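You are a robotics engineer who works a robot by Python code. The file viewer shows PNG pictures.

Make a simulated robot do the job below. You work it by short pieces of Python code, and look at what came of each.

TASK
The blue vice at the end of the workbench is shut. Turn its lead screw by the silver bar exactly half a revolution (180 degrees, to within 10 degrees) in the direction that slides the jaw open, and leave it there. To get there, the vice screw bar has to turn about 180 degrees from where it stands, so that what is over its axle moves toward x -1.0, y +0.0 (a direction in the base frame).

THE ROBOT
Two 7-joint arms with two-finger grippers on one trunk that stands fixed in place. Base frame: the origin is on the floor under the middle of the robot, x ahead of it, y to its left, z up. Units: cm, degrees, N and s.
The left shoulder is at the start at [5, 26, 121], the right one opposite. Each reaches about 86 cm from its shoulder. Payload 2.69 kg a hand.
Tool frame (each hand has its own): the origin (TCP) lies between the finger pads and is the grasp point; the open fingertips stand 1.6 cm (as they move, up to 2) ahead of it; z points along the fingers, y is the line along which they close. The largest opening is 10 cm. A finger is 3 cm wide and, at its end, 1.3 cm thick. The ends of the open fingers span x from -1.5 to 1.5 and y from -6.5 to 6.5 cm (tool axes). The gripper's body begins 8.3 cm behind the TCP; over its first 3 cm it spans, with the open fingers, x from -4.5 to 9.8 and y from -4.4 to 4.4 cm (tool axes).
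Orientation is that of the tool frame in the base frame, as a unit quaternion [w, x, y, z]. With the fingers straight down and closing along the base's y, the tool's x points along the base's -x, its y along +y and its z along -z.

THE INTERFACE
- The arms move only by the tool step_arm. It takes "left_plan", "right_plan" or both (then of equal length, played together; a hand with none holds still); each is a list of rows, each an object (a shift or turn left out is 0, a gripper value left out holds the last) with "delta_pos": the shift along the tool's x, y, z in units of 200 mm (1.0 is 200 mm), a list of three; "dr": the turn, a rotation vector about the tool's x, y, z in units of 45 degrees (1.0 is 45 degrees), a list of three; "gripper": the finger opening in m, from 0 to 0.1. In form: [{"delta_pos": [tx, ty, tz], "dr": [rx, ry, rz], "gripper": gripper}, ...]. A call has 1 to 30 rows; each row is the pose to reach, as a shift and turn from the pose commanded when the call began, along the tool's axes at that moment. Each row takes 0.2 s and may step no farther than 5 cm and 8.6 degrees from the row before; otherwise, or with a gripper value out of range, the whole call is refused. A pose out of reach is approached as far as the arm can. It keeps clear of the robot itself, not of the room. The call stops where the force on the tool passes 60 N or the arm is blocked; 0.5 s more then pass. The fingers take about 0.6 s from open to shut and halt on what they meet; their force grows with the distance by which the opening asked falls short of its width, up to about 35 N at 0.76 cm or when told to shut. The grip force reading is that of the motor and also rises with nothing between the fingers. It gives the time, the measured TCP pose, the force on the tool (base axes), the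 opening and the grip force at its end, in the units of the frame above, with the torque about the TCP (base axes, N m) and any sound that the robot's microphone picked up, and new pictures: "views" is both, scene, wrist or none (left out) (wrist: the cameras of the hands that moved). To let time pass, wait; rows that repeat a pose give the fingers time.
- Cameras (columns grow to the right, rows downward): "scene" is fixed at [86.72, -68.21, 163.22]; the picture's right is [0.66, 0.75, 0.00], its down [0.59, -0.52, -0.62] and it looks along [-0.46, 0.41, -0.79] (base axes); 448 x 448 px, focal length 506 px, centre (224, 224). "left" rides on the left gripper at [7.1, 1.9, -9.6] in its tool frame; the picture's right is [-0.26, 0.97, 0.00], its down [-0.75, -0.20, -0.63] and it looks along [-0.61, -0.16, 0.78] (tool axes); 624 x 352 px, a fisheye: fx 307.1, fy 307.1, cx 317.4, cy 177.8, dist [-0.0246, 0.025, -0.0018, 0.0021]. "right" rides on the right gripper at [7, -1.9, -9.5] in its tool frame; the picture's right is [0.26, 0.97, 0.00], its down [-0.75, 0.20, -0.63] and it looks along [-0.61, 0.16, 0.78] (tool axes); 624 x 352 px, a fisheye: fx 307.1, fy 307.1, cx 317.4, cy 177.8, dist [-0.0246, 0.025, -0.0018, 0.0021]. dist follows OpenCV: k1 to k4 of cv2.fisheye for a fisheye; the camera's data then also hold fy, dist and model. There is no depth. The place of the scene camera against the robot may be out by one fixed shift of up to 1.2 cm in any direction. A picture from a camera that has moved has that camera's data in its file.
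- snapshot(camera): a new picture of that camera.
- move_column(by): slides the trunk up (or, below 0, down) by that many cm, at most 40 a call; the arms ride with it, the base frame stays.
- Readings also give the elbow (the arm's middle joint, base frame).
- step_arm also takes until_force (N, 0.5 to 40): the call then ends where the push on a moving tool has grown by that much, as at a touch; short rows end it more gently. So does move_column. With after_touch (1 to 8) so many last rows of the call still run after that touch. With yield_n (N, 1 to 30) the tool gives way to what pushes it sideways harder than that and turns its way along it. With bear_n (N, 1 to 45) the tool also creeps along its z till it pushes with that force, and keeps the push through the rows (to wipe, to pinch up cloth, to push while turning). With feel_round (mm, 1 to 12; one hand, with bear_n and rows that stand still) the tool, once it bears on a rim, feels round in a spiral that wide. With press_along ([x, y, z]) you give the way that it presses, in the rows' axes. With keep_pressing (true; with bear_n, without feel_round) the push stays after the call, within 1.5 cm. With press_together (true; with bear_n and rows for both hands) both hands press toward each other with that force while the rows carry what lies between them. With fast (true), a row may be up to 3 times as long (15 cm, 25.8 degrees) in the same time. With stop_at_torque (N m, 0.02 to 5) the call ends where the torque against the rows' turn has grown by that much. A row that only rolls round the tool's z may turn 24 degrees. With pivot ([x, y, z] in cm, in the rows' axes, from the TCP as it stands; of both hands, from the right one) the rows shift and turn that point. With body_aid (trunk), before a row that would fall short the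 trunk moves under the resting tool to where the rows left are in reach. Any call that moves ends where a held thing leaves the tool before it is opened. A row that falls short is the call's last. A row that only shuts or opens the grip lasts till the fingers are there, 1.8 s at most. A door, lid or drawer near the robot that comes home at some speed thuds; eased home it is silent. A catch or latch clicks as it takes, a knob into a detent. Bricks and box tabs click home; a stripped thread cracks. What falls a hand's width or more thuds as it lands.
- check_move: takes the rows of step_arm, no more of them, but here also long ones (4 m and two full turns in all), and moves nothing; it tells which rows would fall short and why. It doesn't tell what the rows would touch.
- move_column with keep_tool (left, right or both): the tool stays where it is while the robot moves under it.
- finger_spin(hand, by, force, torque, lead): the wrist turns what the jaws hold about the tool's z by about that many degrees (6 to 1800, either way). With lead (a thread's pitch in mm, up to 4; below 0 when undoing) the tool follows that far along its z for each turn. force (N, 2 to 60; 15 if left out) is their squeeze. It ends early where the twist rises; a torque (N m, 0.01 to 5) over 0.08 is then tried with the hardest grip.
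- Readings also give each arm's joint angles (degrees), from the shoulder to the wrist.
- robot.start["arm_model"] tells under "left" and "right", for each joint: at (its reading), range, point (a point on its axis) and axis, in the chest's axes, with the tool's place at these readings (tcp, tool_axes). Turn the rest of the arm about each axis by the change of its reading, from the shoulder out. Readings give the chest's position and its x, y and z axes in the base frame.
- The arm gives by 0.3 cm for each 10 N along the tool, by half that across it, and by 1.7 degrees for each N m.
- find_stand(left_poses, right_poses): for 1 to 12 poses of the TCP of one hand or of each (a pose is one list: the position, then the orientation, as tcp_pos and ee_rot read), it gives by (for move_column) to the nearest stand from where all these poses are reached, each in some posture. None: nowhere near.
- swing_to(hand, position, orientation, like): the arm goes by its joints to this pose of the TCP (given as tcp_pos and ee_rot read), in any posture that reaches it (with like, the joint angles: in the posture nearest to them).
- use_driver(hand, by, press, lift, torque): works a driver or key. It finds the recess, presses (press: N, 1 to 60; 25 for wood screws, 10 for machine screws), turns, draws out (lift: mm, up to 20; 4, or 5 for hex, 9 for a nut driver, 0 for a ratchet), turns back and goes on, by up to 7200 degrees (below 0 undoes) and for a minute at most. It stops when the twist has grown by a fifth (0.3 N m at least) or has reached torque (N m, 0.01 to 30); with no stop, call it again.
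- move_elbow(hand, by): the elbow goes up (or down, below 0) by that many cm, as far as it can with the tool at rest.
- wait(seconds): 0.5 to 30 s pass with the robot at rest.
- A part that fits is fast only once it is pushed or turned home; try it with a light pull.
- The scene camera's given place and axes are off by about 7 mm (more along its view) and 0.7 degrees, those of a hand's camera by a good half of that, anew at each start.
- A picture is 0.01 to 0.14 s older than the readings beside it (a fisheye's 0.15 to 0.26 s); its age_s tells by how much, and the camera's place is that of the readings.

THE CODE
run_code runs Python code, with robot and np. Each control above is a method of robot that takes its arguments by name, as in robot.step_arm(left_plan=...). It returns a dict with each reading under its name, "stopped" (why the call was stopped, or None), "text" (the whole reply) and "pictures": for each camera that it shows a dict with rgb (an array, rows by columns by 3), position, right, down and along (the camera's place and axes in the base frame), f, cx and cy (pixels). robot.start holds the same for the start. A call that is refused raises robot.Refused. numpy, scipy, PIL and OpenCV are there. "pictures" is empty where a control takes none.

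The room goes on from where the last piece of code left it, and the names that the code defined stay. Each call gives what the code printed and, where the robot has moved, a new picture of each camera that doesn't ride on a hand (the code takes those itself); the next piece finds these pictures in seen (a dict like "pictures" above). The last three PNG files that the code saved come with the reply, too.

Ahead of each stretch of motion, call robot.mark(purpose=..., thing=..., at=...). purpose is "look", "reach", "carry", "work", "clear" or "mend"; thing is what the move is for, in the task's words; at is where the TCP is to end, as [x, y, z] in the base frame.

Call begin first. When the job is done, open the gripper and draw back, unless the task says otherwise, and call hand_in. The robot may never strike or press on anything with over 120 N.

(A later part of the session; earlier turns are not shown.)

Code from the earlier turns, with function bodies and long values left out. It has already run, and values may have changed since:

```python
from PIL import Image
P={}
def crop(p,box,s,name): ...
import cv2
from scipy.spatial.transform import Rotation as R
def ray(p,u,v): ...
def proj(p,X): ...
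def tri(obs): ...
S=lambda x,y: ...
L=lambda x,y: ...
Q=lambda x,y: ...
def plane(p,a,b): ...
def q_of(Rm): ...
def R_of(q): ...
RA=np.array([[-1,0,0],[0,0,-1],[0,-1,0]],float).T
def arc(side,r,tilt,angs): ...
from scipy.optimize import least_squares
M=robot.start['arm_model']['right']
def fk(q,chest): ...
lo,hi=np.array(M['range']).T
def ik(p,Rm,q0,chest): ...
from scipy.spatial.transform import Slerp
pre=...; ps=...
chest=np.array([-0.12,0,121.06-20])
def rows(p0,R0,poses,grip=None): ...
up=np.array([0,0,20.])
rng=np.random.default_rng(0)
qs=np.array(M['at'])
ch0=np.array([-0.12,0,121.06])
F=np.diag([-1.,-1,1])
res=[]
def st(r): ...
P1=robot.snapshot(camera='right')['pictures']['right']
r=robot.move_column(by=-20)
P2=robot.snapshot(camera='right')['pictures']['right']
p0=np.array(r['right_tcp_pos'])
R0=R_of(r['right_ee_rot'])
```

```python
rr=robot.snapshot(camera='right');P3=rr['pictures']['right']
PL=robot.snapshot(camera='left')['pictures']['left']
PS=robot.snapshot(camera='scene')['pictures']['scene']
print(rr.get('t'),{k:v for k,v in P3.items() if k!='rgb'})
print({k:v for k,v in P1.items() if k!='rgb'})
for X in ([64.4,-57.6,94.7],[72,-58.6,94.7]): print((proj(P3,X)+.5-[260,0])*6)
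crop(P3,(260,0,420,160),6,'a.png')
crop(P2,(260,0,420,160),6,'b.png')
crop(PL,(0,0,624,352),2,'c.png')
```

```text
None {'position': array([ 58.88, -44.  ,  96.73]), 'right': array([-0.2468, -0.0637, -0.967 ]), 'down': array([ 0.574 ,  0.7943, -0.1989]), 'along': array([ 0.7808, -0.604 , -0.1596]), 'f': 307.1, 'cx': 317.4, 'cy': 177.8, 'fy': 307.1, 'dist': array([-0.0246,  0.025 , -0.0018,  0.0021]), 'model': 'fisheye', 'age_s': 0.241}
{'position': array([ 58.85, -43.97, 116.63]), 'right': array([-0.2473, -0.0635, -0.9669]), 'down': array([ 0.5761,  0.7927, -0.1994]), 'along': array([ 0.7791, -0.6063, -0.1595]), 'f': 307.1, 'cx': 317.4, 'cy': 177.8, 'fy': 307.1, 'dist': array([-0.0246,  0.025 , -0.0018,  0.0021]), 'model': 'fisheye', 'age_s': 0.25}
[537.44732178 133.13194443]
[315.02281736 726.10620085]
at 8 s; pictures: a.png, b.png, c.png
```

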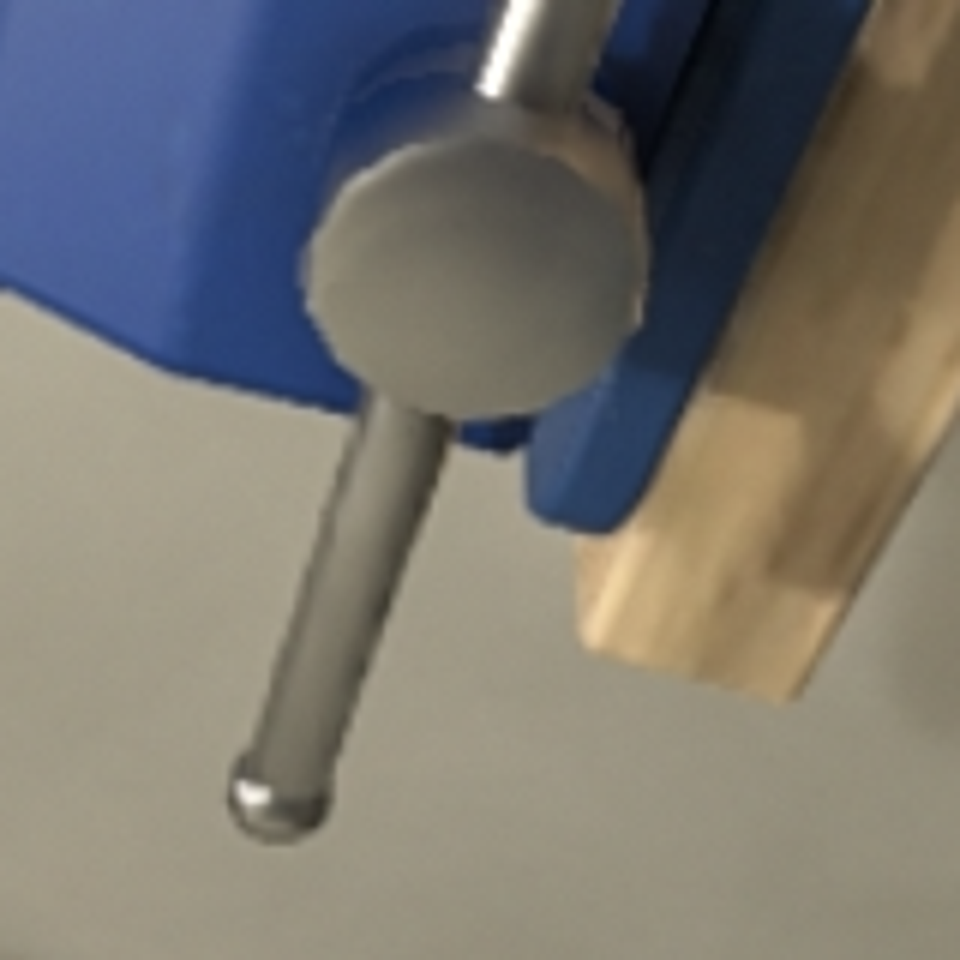

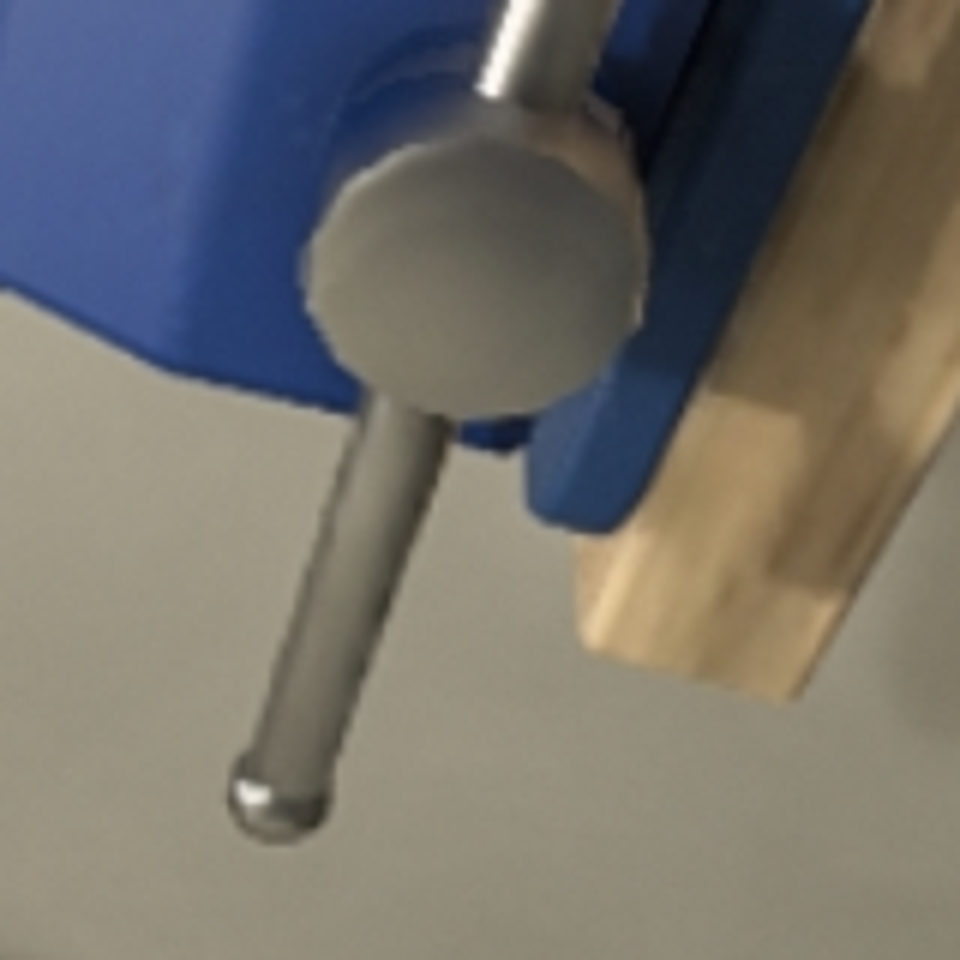

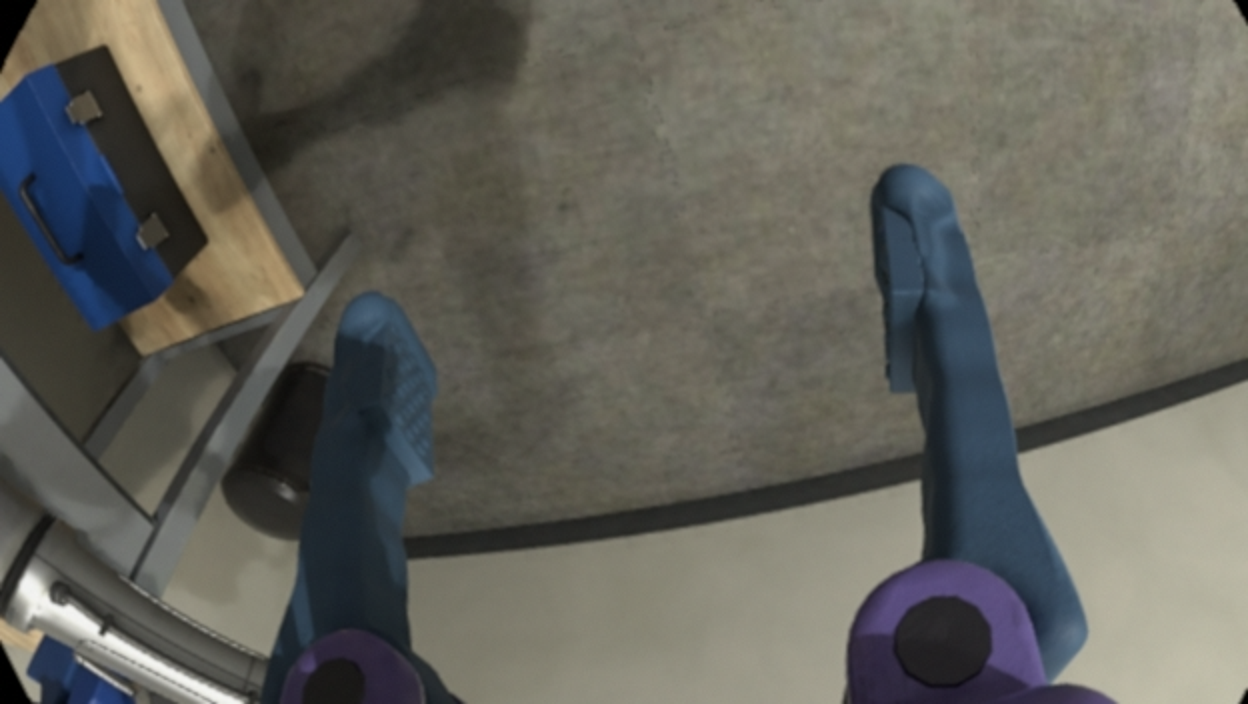

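```python
A1=lambda x,y:(P1,484+x/7-.5,60+y/7-.5)
A3=lambda x,y:(P3,260+x/6-.5,y/6-.5)
OBS=dict(near=[S(255,205),L(392,197),Q(462,195)],
 far=[S(810,892),L(790,582),Q(603,680),A1(222,897),A3(280,795)],
 hubface=[S(578,490),L(622,405),Q(580,458),A1(652,603),A3(475,278)],
 ftf=[S(540,722),L(603,555),Q(445,620),A1(268,552),A3(178,375)])
for n,o in OBS.items():
    print(n,tri(o))
    if len(o)>3: print('   ',tri(o[3:]),tri(o[2:]))
camid={id(P['scene']):0,id(PS):0,id(P['left']):1,id(P['right']):2,id(P1):2,id(P3):2}
def adj(p,e):
    B=np.array([p['right'],p['down'],p['along']]).T
    B2=B@R.from_rotvec(np.radians(e[3:])).as_matrix()
    q=dict(p);q['position']=p['position']+B@e[:3];q['right'],q['down'],q['along']=B2.T
    return q
def BA(OBS,known=[]):
    names=list(OBS)
    sig=np.array([[.6,.6,.9,.5,.5,.5],[.25,.25,.3,.3,.3,.3],[.25,.25,.3,.3,.3,.3]])
    def f(x):
        E=x[:18].reshape(3,6);X=x[18:].reshape(-1,3);out=[(E/sig).ravel()]
        for n,Xi in zip(names,X):
            for p,u,v in OBS[n]: out.append((proj(adj(p,E[camid[id(p)]]),Xi)-[u,v])/0.7)
        for (p,u,v),Xi,s in known: out.append((proj(adj(p,E[camid[id(p)]]),Xi)-[u,v])/s)
        return np.concatenate(out)
    s=least_squares(f,np.r_[np.zeros(18),np.concatenate([tri(OBS[n])[0] for n in names])])
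    sd=np.sqrt(np.diag(np.linalg.inv(s.jac.T@s.jac)))
    print(s.x[:18].reshape(3,6).round(2));print((s.fun[18:]*.7).round(1))
    for i,n in enumerate(names): print(n,s.x[18+3*i:21+3*i].round(2),sd[18+3*i:21+3*i].round(2))
    return s.x[:18].reshape(3,6),dict(zip(names,s.x[18:].reshape(-1,3)))
E,X=BA(OBS)
from PIL import ImageDraw
def overlay(p,pts,box,s,name):
    im=Image.fromarray(p['rgb']).crop(box); im=im.resize((im.width*s,im.height*s),Image.BICUBIC);d=ImageDraw.Draw(im)
    for Xp in pts:
        u,v=(proj(p,Xp)+.5-box[:2])*s; d.ellipse([u-3,v-3,u+3,v+3],fill='red')
    im.save(name)
fp=[p0+R0@np.array([x,y,z]) for y in (-5,5) for x,z in ((0,1.6),(0,0),(1.5,0),(-1.5,0))]
overlay(P3,fp,(130,70,490,280),4,'a.png')
overlay(PS,fp,(180,330,270,420),10,'b.png')
```

```text
near (array([ 56.78347861, -58.70372856,  94.70020753]), [0.51, 0.18, 0.36])
far (array([ 72.51853168, -58.69970297,  94.87289587]), [0.8, 0.45, 0.36, 0.97, 0.5])
    (array([ 73.75216894, -59.19134101,  94.74636978]), [0.04, 0.04]) (array([ 73.64946515, -59.1569363 ,  94.45978791]), [0.54, 0.28, 0.29])
hubface (array([ 65.14477074, -57.78292996,  94.67779047]), [0.9, 0.44, 0.71, 1.04, 0.7])
    (array([ 66.15492167, -58.05744536,  94.71030016]), [0.09, 0.09]) (array([ 66.07393124, -58.24562266,  94.15103371]), [0.78, 0.33, 0.54])
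ftf (array([ 68.43253019, -60.64740414,  96.95760192]), [0.96, 0.61, 0.48, 1.06, 0.79])
    (array([ 69.60496175, -60.98902655,  96.98412141]), [0.02, 0.02]) (array([ 69.52263486, -61.12407241,  96.57613043]), [0.67, 0.29, 0.43])
[[ 0.65  0.48 -0.19 -0.31  0.34 -0.26]
 [ 0.19  0.13  0.13 -0.17  0.35 -0.25]
 [ 0.39  0.05 -0.66 -0.15  0.07 -0.29]]
[ 0.2 -0.1  0.1 -0.2 -0.4  0.  -0.1 -0.  -0.4  0.  -0.3 -1.2 -0.2  0.3
 -0.3  0.1 -0.9 -0.2  0.2 -0.4 -0.   1.5  0.3 -0.5  0.1  0.6  0.8  0.4
  0.5  0.8  0.5  0.2  0.   0.   0.2 -0.8]
near [ 57.91 -58.78  94.37] [0.27 0.19 0.16]
far [ 73.16 -58.73  94.46] [0.26 0.16 0.12]
hubface [ 65.55 -57.66  94.42] [0.25 0.17 0.13]
ftf [ 69.   -60.58  96.7 ] [0.25 0.17 0.13]
at 8 s; pictures: a.png, b.png
```

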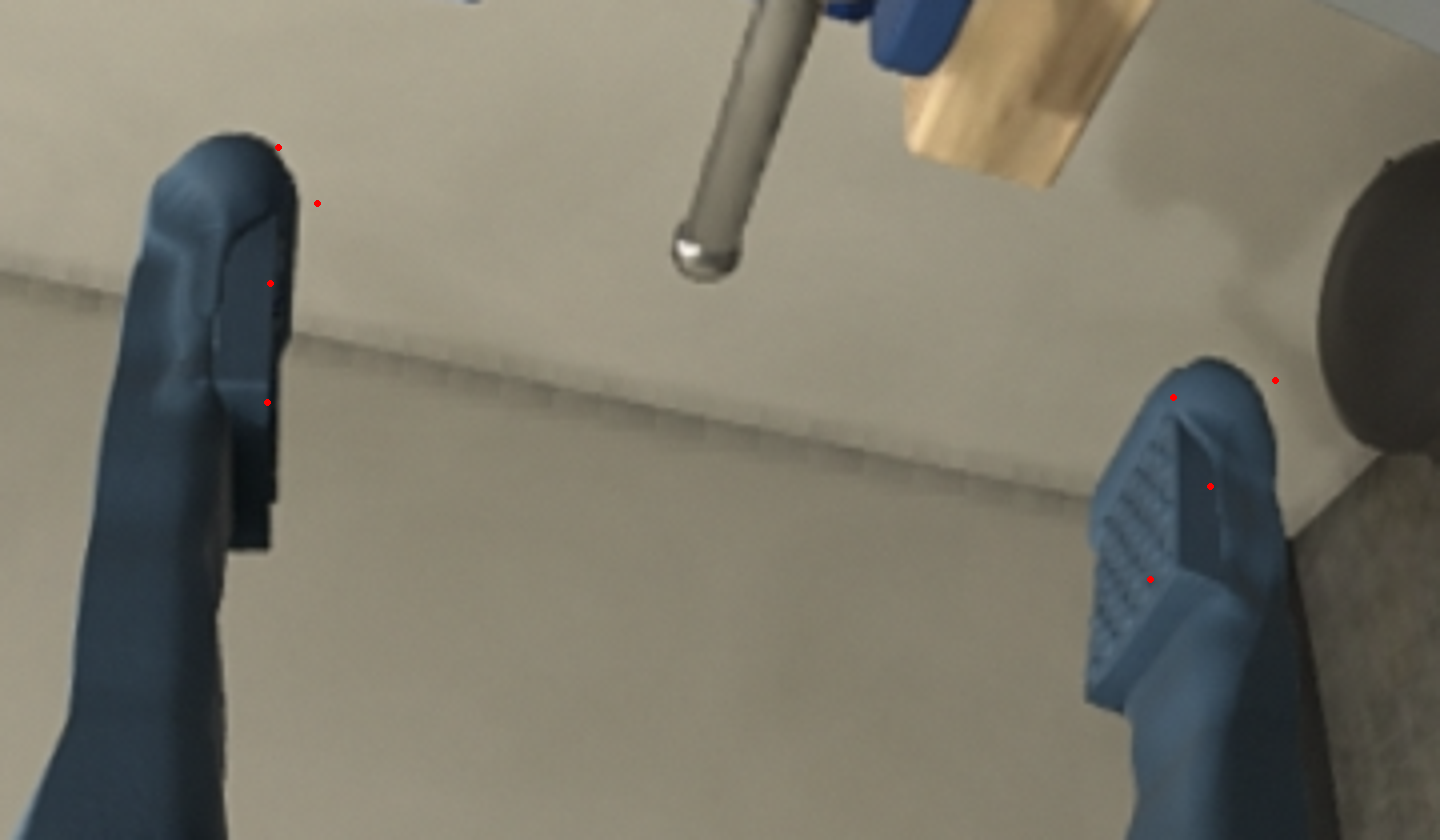

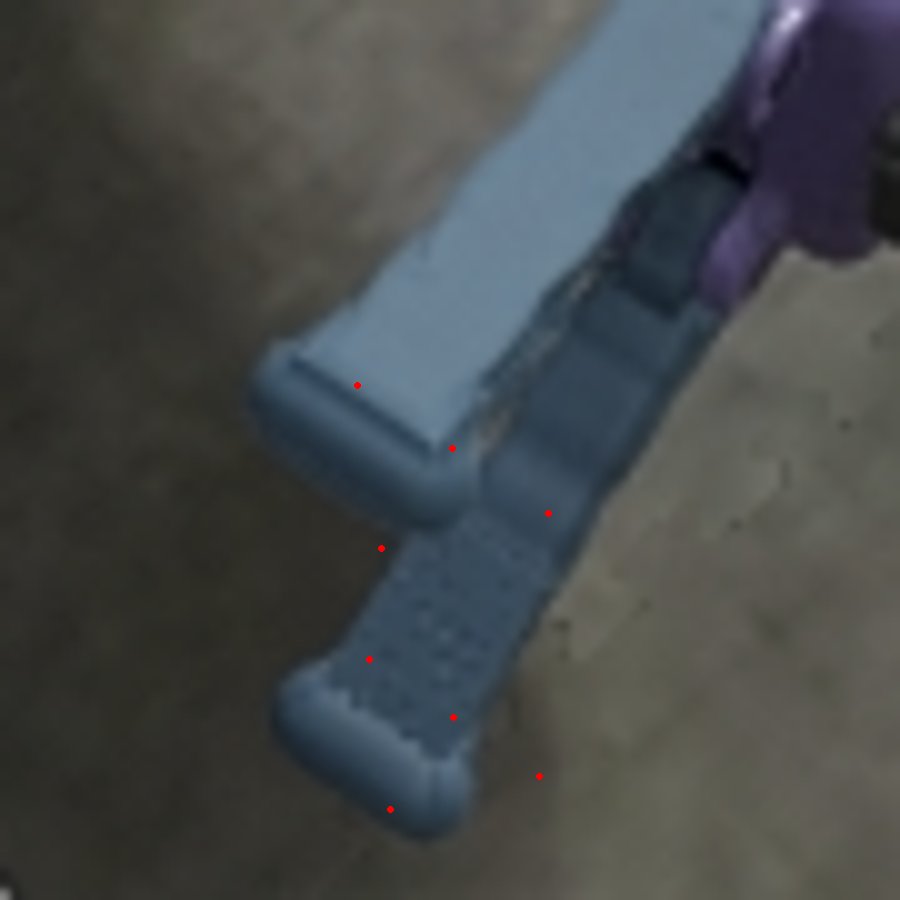

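```python
SS=lambda x,y:(PS,180+x/10-.5,330+y/10-.5)
known=[(SS(362,432),p0+R0@np.array([0,-5.75,0.9]),1.0),(SS(372,750),p0+R0@np.array([0,5.75,0.9]),1.0)]
E,X=BA(OBS,known)
fp=[p0+R0@np.array([x,y,z]) for y in (-5,5) for x,z in ((0,1.6),(0,0),(1.1,0),(-1.1,0),(1.1,-2),(-1.1,-2))]
overlay(adj(P3,E[2]),fp,(130,70,490,280),4,'a.png')
overlay(adj(PS,E[0]),fp,(180,330,270,420),10,'b.png')
C=np.array([65.55,-58.7,94.45])
for tilt in (14,15,16):
    ps=arc(1,5.2,tilt,range(0,191,10))
    print(tilt,robot.check_move(right_plan=rows(p0,R0,ps))['text'])
```

```text
[[ 0.45  0.54  0.3  -0.13  0.13 -0.34]
 [ 0.11  0.04  0.05 -0.09  0.18 -0.12]
 [ 0.47 -0.26 -1.01 -0.09  0.07 -0.31]]
[ 0.3 -0.  -0.  -0.3 -0.5  0.1  0.1  0.1 -0.4  0.  -0.2 -1.2 -0.   0.4
 -0.3 -0.  -0.7 -0.2  0.1 -0.5 -0.1  1.5  0.3 -0.5  0.2  0.5  0.9  0.4
  0.5  0.9  0.5  0.3  0.   0.   0.2 -0.9 -0.4  0.1 -0.5 -0.5]
near [ 57.46 -58.86  94.41] [0.15 0.13 0.15]
far [ 72.66 -58.78  94.52] [0.12 0.11 0.12]
hubface [ 65.07 -57.72  94.47] [0.12 0.11 0.12]
ftf [ 68.52 -60.63  96.76] [0.12 0.11 0.12]
14 every row is in reach
15 every row is in reach
16 every row is in reach
at 8 s; pictures: scene, a.png, b.png
```

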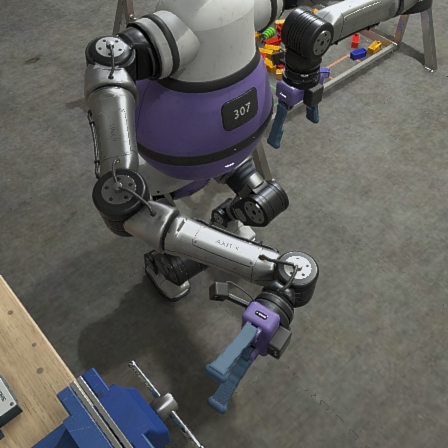

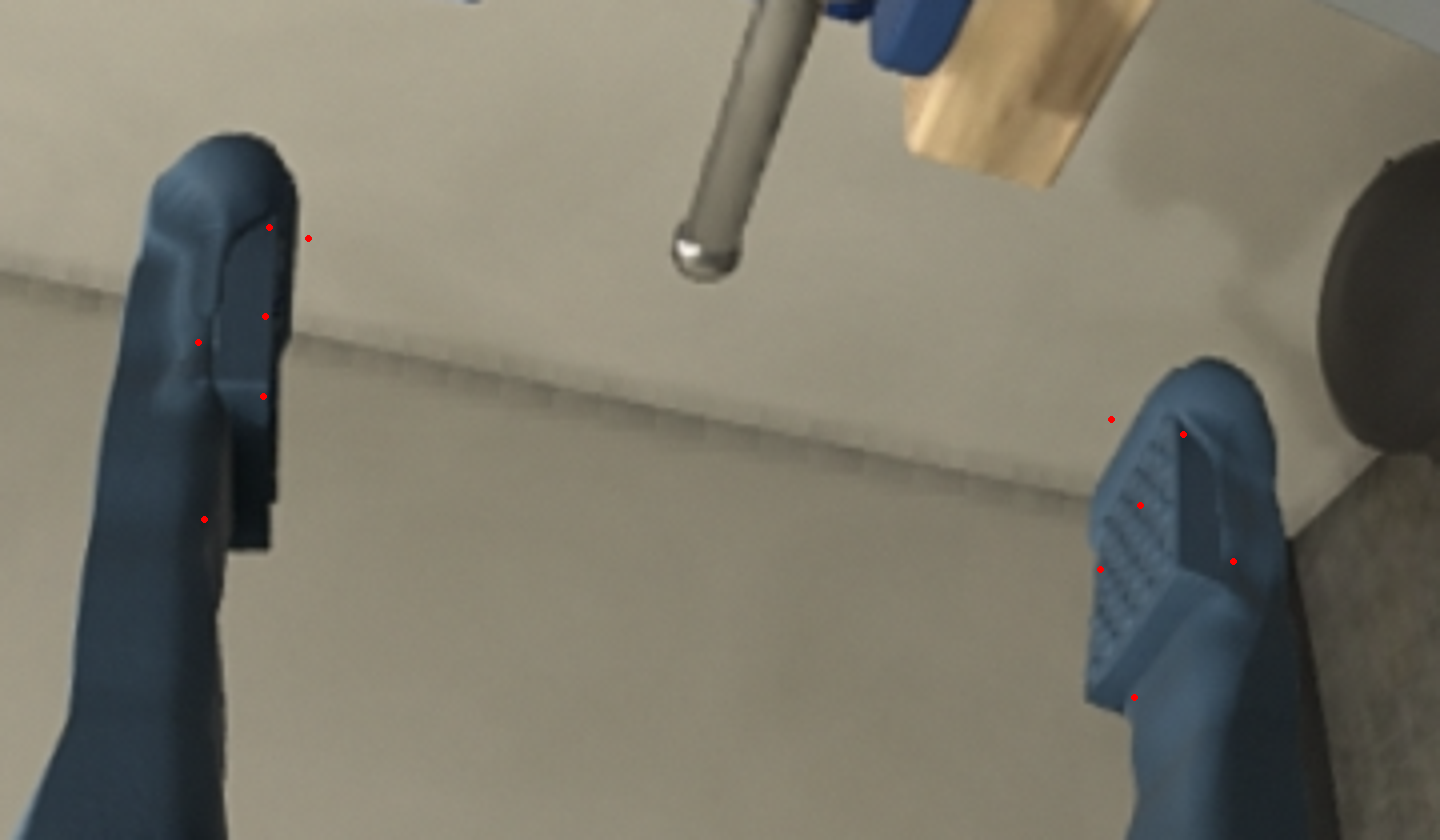

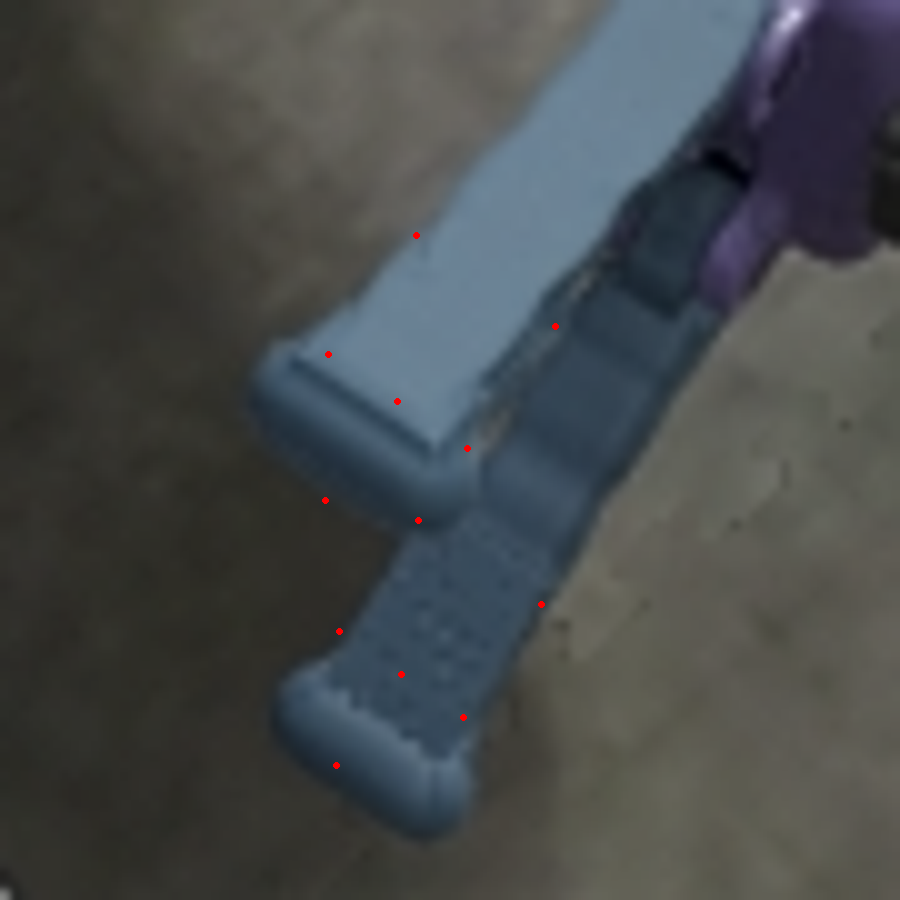

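```python
C=np.array([65.12,-58.8,94.5])
Rg=R.from_euler('z',14,degrees=True).as_matrix()@RA
pg=C+np.array([5.3,0.35,0])
pc,Rc=p0.copy(),R0.copy()
n=7;ss=(1-np.cos(np.pi*np.arange(1,n+1)/n))/2
sl=Slerp([0,1],R.from_matrix([Rc,Rg]))
robot.mark(purpose='reach',thing='silver bar of the vice screw',at=[float(x) for x in pg])
r=robot.step_arm(right_plan=rows(pc,Rc,[(pc+(pg-pc)*s,sl(s).as_matrix()) for s in ss],grip=0.1-0.07*ss),until_force=8,views='both')
st(r)
P4=robot.snapshot(camera='right')['pictures']['right'];PS4=robot.snapshot(camera='scene')['pictures']['scene']
p4=np.array(r['right_tcp_pos']);R4=R_of(r['right_ee_rot'])
pts=[X['far'],X['hubface'],X['near']]+[p4+R4@np.array([0,y,0]) for y in(-1.5,0,1.5)]
overlay(adj(P4,E[2]),pts,(200,0,500,260),4,'a.png')
overlay(adj(PS4,E[0]),pts,(120,338,240,448),8,'b.png')
```

```text
stopped None
t 11.2
right_tcp_pos [70.42, -58.36, 94.42]
right_ee_rot [0.085, -0.086, 0.704, -0.7]
right_wrist_force [0.2, 0.1, -0.3]
right_ft_torque [-0.03, 0.0, 0.0]
right_finger_gap 2.99
right_grasp_force 0.0
right_joint angles [79.2, 31.8, -76.9, 42.0, -11.4, -85.4, 1.8]
right_elbow [33.59, -41.54, 96.09]
chest position [0.05, 0.05, 101.09]
at 11 s; pictures: scene, a.png, b.png
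```

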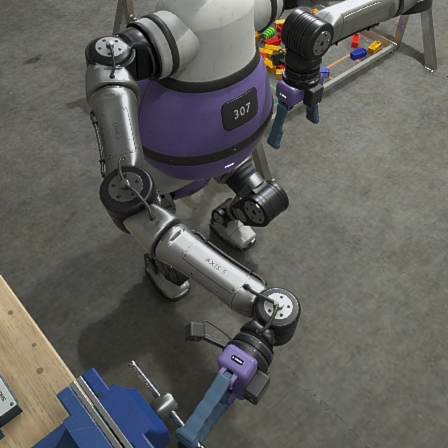

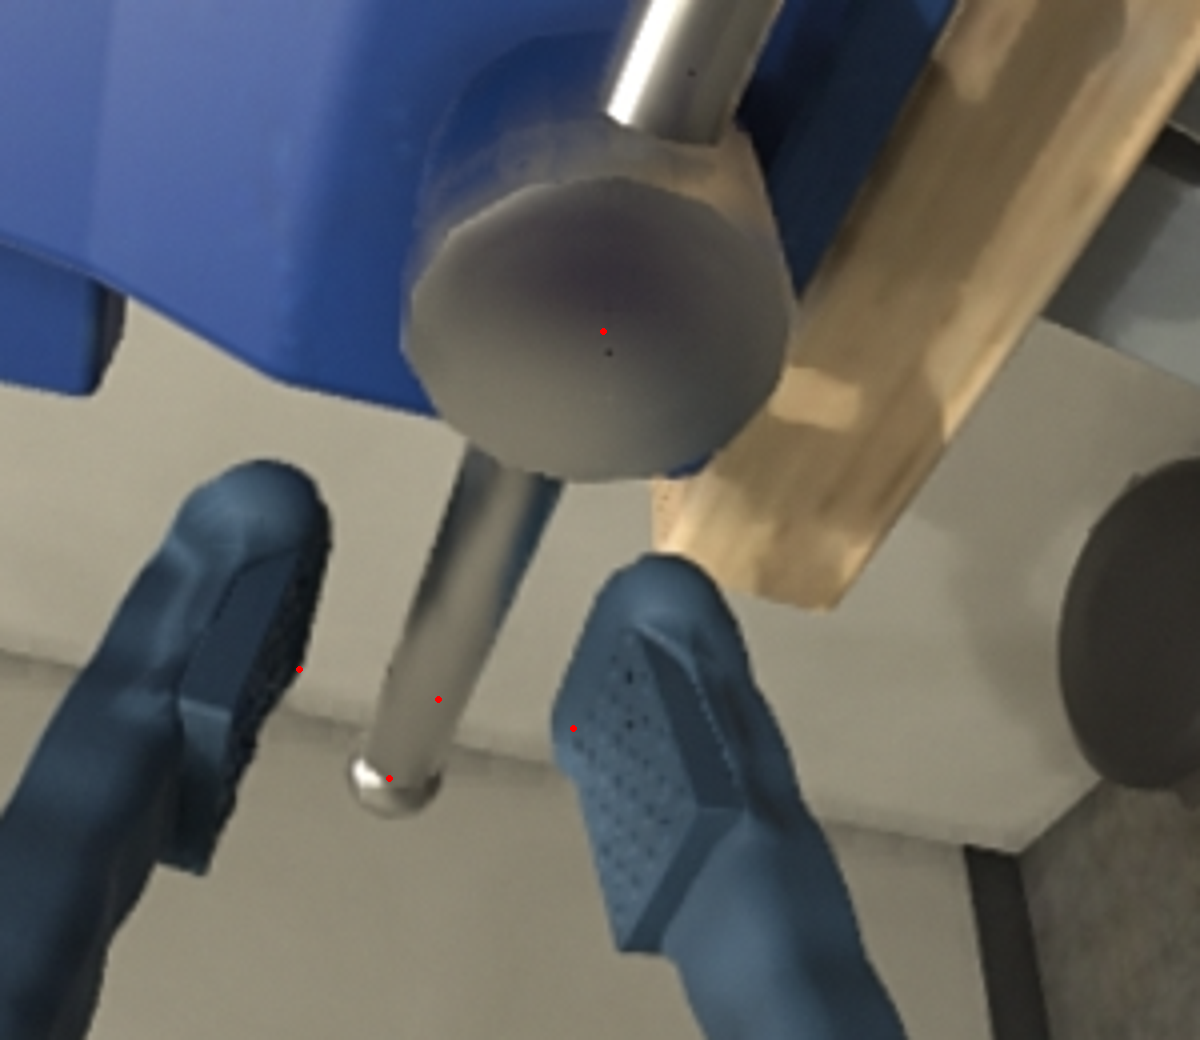

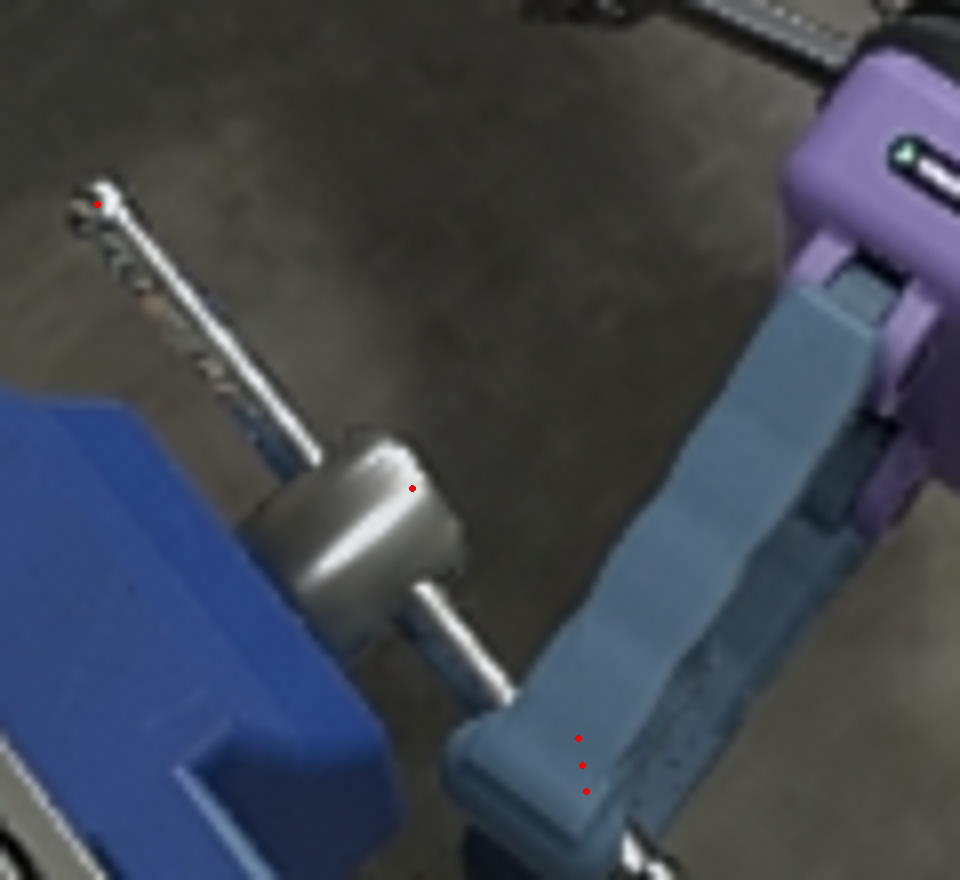

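```python
def bp(p,pT,RT,u,v,x):
    o,d=ray(adj(p,E[2]),u,v);o=RT.T@(o-pT);d=RT.T@d
    return (o+d*(x-o[0])/d[0]).round(2)
for n,(u,v),x in [('Rtip',(640,630),1.1),('Rbase',(700,808),1.1),('Rbasefar',(620,945),-1.1),('Ltip',(298,548),1.1),('Lbase',(230,710),1.1),('Lbasefar',(205,872),-1.1),('Rball',(665,625),0.9),('Lball',(260,525),0.9)]:
    print(n,bp(P4,p4,R4,200+u/4-.5,v/4-.5,x))
for n,(u,v),x in [('Rtip',(1175,420),1.1),('Rbase',(1180,570),1.1),('Rbasefar',(1088,698),-1.1),('Ltip',(277,213),1.1),('Lbase',(268,385),1.1),('Lbasefar',(270,548),-1.1)]:
    print('open',n,bp(P3,p0,R0,130+u/4-.5,70+v/4-.5,x))
print(R4.T@(C+[5.3,0,0]-p4))
P4b=robot.snapshot(camera='right')['pictures']['right']
crop(P4b,(0,0,624,352),2,'a.png')
```

```text
Rtip [1.1  1.92 0.51]
Rbase [ 1.1   2.22 -2.18]
Rbasefar [-1.1   2.26 -1.99]
Ltip [ 1.1  -1.79  0.56]
Lbase [ 1.1  -2.06 -2.18]
Lbasefar [-1.1  -2.03 -2.06]
Rball [0.9  2.36 1.05]
Lball [ 0.9  -2.25  1.17]
open Rtip [1.1  4.96 0.24]
open Rbase [ 1.1   4.26 -2.3 ]
open Rbasefar [-1.1   4.38 -2.12]
open Ltip [ 1.1  -5.02  0.29]
open Lbase [ 1.1  -4.23 -2.35]
open Lbasefar [-1.1  -4.25 -2.17]
[ 0.10567128 -0.08239387  0.42666712]
at 11 s; pictures: a.png
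```

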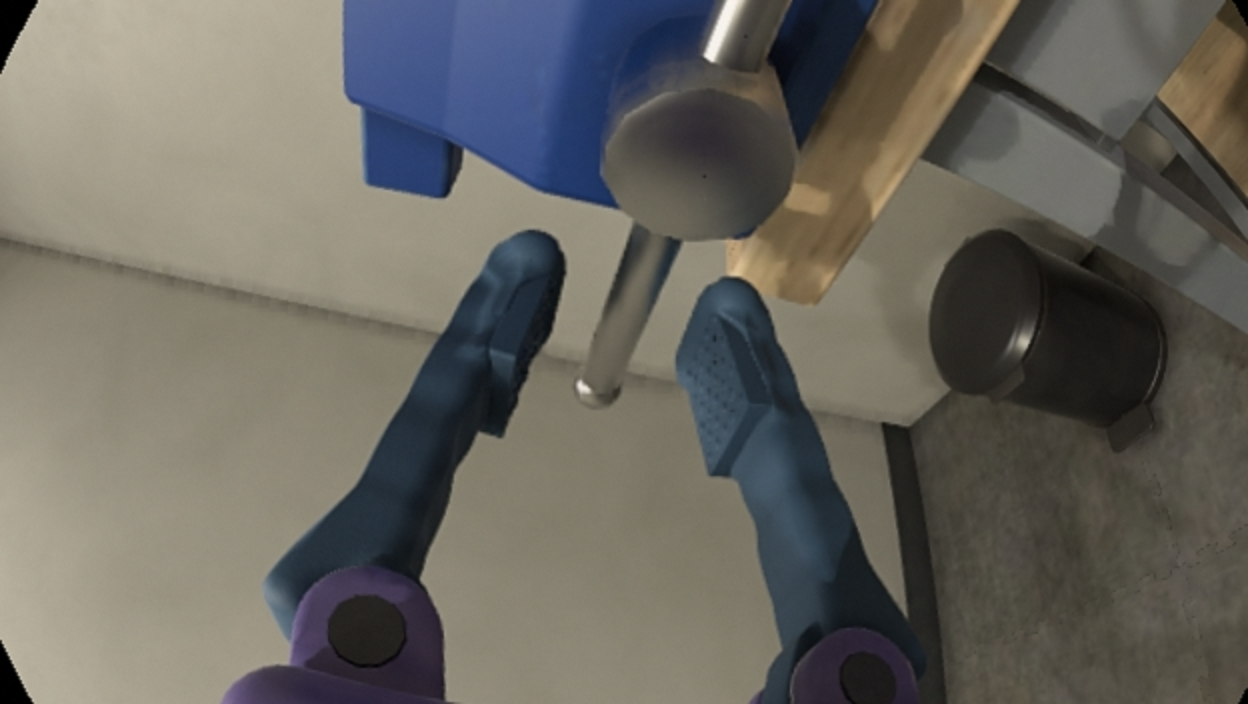

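```python
pc,Rc=pg.copy(),Rg.copy()
r=robot.step_arm(right_plan=[{'gripper':0.003}])
st(r)
P5=robot.snapshot(camera='right')['pictures']['right']
def pose(a,Cc=None,lead=0.2):
    Cc=C if Cc is None else Cc
    T=R.from_rotvec(np.radians(a)*np.array([0,-1,0])).as_matrix()
    return Cc+T@(pg-Cc)+np.array([0,lead*a/180,0]),T@Rg
if r['stopped'] is None and 0.45<r['right_finger_gap']<1.3 and np.linalg.norm(r['right_wrist_force'])<20:
    robot.mark(purpose='work',thing='silver bar of the vice screw',at=[float(x) for x in pose(180)[0]])
    angs=[3,8,14,21,28,35,42,49,55,60]
    r=robot.step_arm(right_plan=rows(pc,Rc,[pose(a) for a in angs]))
    print(r['text']);pc,Rc=pose(60);print(pc)
P6=robot.snapshot(camera='right')['pictures']['right']
crop(P5,(200,0,500,260),3,'a.png');crop(P6,(200,0,500,260),3,'b.png')
crop(robot.snapshot(camera='scene')['pictures']['scene'],(60,328,240,448),6,'c.png')
```

```text
stopped None
t 11.9
right_tcp_pos [70.28, -58.83, 94.51]
right_ee_rot [-0.082, 0.086, -0.7, 0.704]
right_wrist_force [3.1, -7.0, 3.5]
right_ft_torque [0.01, -0.05, -0.03]
right_finger_gap 0.23
right_grasp_force 28.8
right_joint angles [79.2, 31.9, -77.1, 41.5, -11.8, -85.1, 1.9]
right_elbow [33.34, -41.62, 96.06]
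chest position [0.04, 0.03, 101.09]
at 12 s; pictures: scene, a.png, b.png, c.png
```

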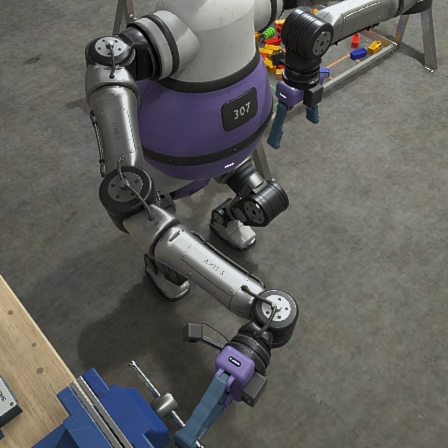

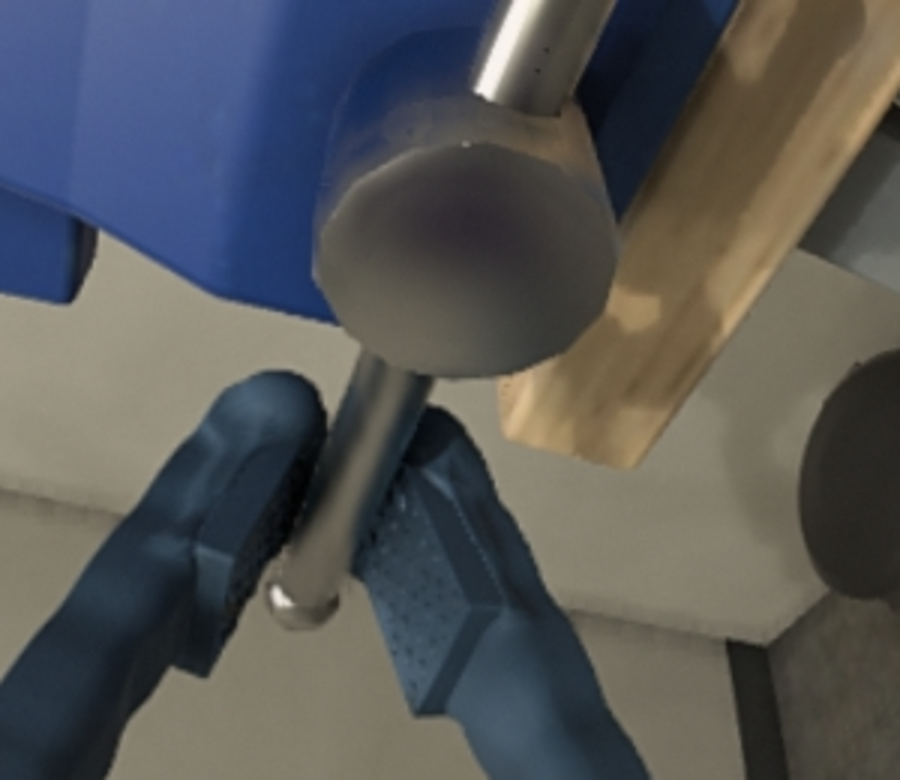

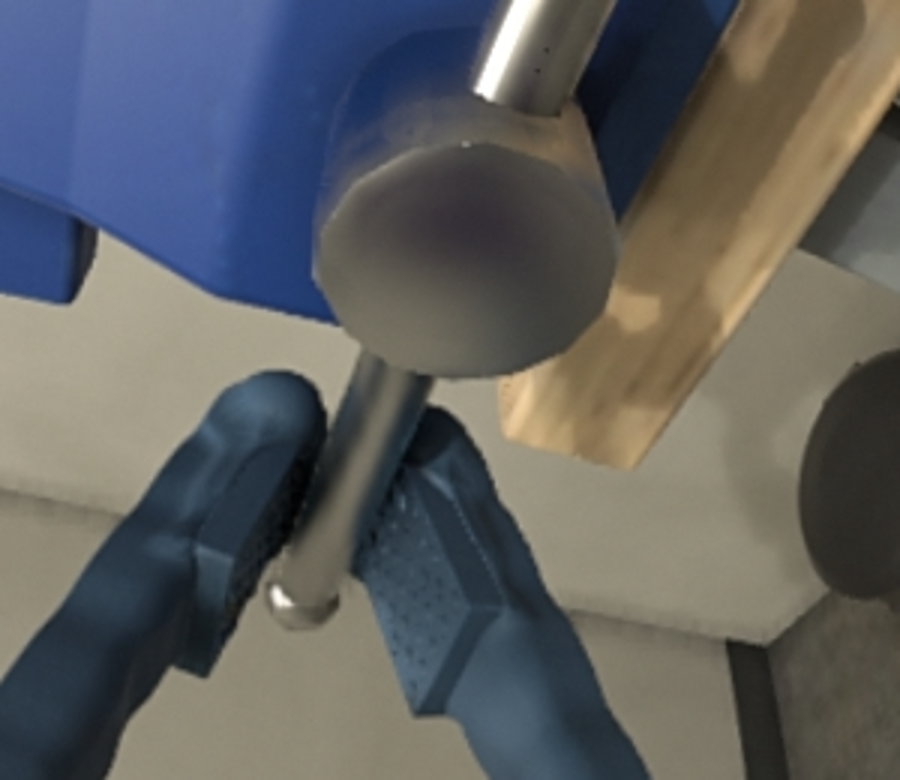

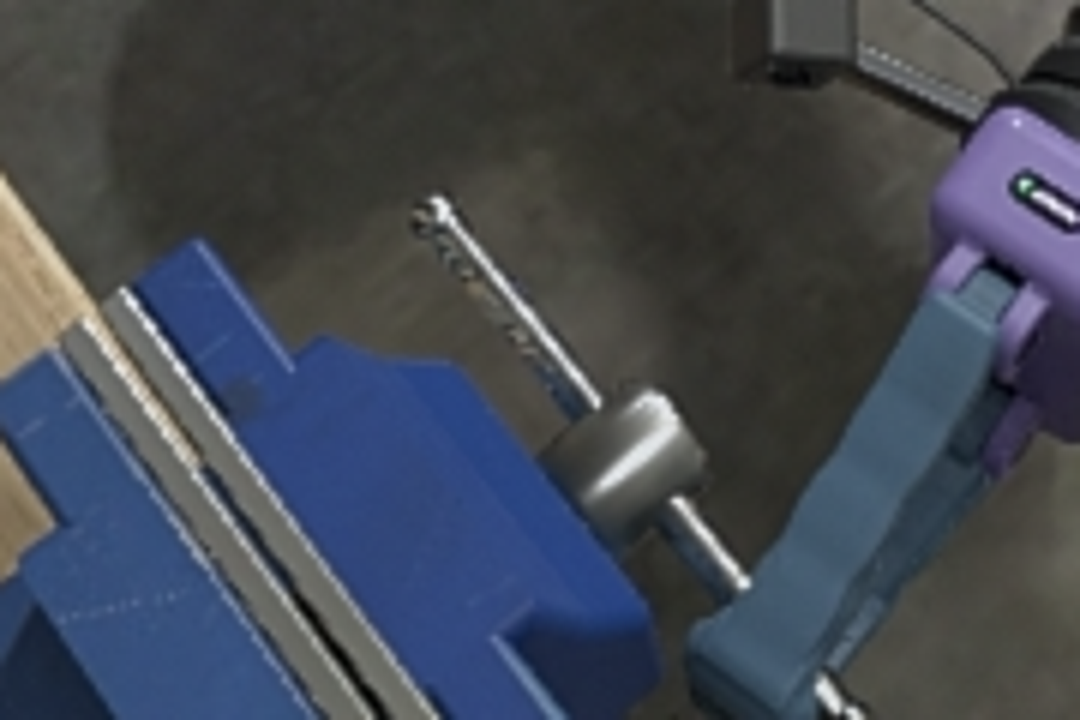

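```python
robot.mark(purpose='work',thing='silver bar of the vice screw',at=[float(x) for x in pose(180)[0]])
angs=[3,8,14,21,28,35,42,49,55,60]
r=robot.step_arm(right_plan=rows(pc,Rc,[pose(a) for a in angs]))
print(r['text']);pc,Rc=pose(60);print(pc)
def ang(r): return np.degrees(R.from_matrix(R_of(r['right_ee_rot'])@Rg.T).as_rotvec()).round(1)
print(ang(r))
P6=robot.snapshot(camera='right')['pictures']['right']
crop(P6,(200,0,500,260),3,'b.png')
PS6=robot.snapshot(camera='scene')['pictures']['scene']
crop(PS6,(60,328,240,448),6,'c.png')
```

```text
t: 14.3
left_tcp_pos: [37.43, -5.04, 94.11]
left_ee_rot: [0.0, 0.0, 1.0, 0.001]
left_wrist_force: [-0.6, -0.2, -0.1]
left_ft_torque: [0.01, -0.01, -0.02]
left_finger_gap: 9.98
left_grasp_force: 0.1
left_joint angles: [109.0, 5.2, -86.1, 95.2, -70.7, 93.6, -88.6]
left_elbow: [36.16, 26.87, 112.09]
right_tcp_pos: [67.7, -58.76, 99.16]
right_ee_rot: [-0.422, -0.275, -0.567, 0.652]
right_wrist_force: [5.0, -6.8, 3.2]
right_ft_torque: [0.08, -0.04, -0.07]
right_finger_gap: 0.22
right_grasp_force: 28.8
right_joint angles: [77.9, 32.4, -72.6, 43.2, -26.8, -92.2, 58.5]
right_elbow: [33.32, -42.39, 95.47]
right joints allow a turn about the tool's z of: [120.0, -250.0]
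trunk travel left (down, up): [-6.8, 25.5]
chest position: [-0.02, 0.04, 101.0]
chest axes: [[1.0, 0.0, -0.0001], [0.0, 1.0, 0.0006], [0.0001, -0.0006, 1.0]]
[ 67.77       -58.38333333  99.08993464]
[  0.  -59.5  -0.2]
at 14 s; pictures: scene, b.png, c.png
```

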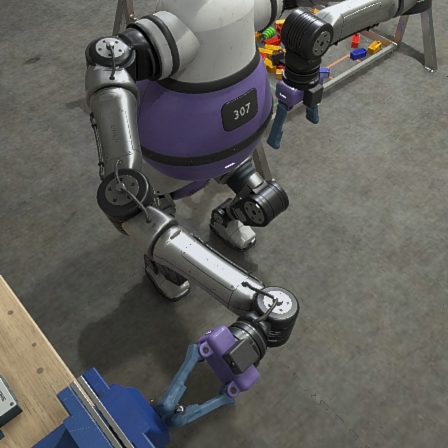

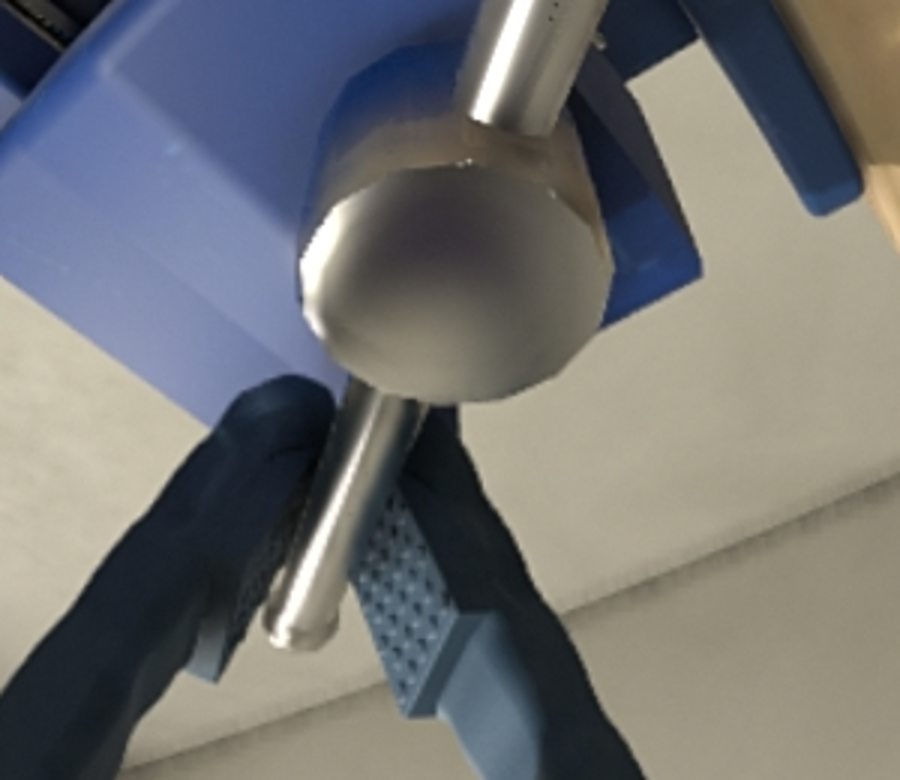

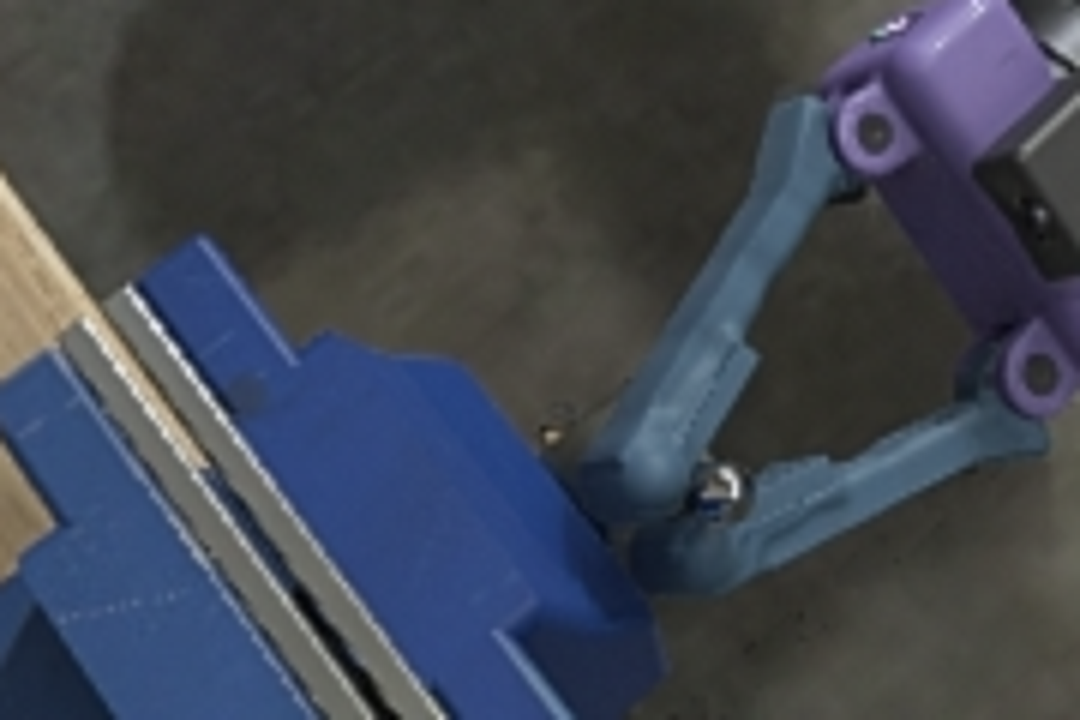

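```python
for dy in (0,0.15,0.3):
    print(dy,[((proj(adj(P6,E[2]),Xp+[0,dy,0])+.5-[200,0])*3).round() for Xp in (X['hubface'],np.array([65.07,-58.8,94.47])+7.6*np.array([np.cos(np.radians(60)),0,np.sin(np.radians(60))]))])
print([((proj(adj(P5,E[2]),Xp)+.5-[200,0])*3).round() for Xp in (X['hubface'],X['far'])])
def shift(pa,pb,box):
    x0,y0,x1,y1=box
    a=cv2.cvtColor(pa['rgb'],cv2.COLOR_RGB2GRAY).astype(np.float32);b=cv2.cvtColor(pb['rgb'],cv2.COLOR_RGB2GRAY).astype(np.float32)
    a=pa['rgb'][...,2].astype(np.float32)-pa['rgb'][...,0];b=pb['rgb'][...,2].astype(np.float32)-pb['rgb'][...,0]
    W=np.array([[1,0,x0],[0,1,y0]],np.float32)
    cc,W=cv2.findTransformECC(a[y0:y1,x0:x1].copy(),b,W,cv2.MOTION_TRANSLATION,(3,200,1e-6),None,3)
    return W[:,2]-[x0,y0],cc
print(shift(PS4,PS6,(86,362,136,398)), proj(PS6,[61,-63,99])-proj(PS6,[61,-64,99]))
def pose2(a):
    p,Rm=pose(a);p[1]=pose(60)[0][1]+0.45*(a-60)/120;return p,Rm
angs2=[64,70,77,85,93,101,109,117,125,133,141,149,157,164,170,175,178,180.5]
print(robot.check_move(right_plan=rows(pc,Rc,[pose2(a) for a in angs2]))['text'])
```

```text
0 [array([454., 267.]), array([290., 602.])]
0.15 [array([454., 276.]), array([289., 610.])]
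0.3 [array([455., 286.]), array([288., 618.])]
[array([460., 277.]), array([295., 606.])]
(array([ 0.75270844, -0.52923584]), 0.9981341591445647) [ 6.58177017 -5.17441381]
every row is in reach
at 14 s; pictures: scene
```

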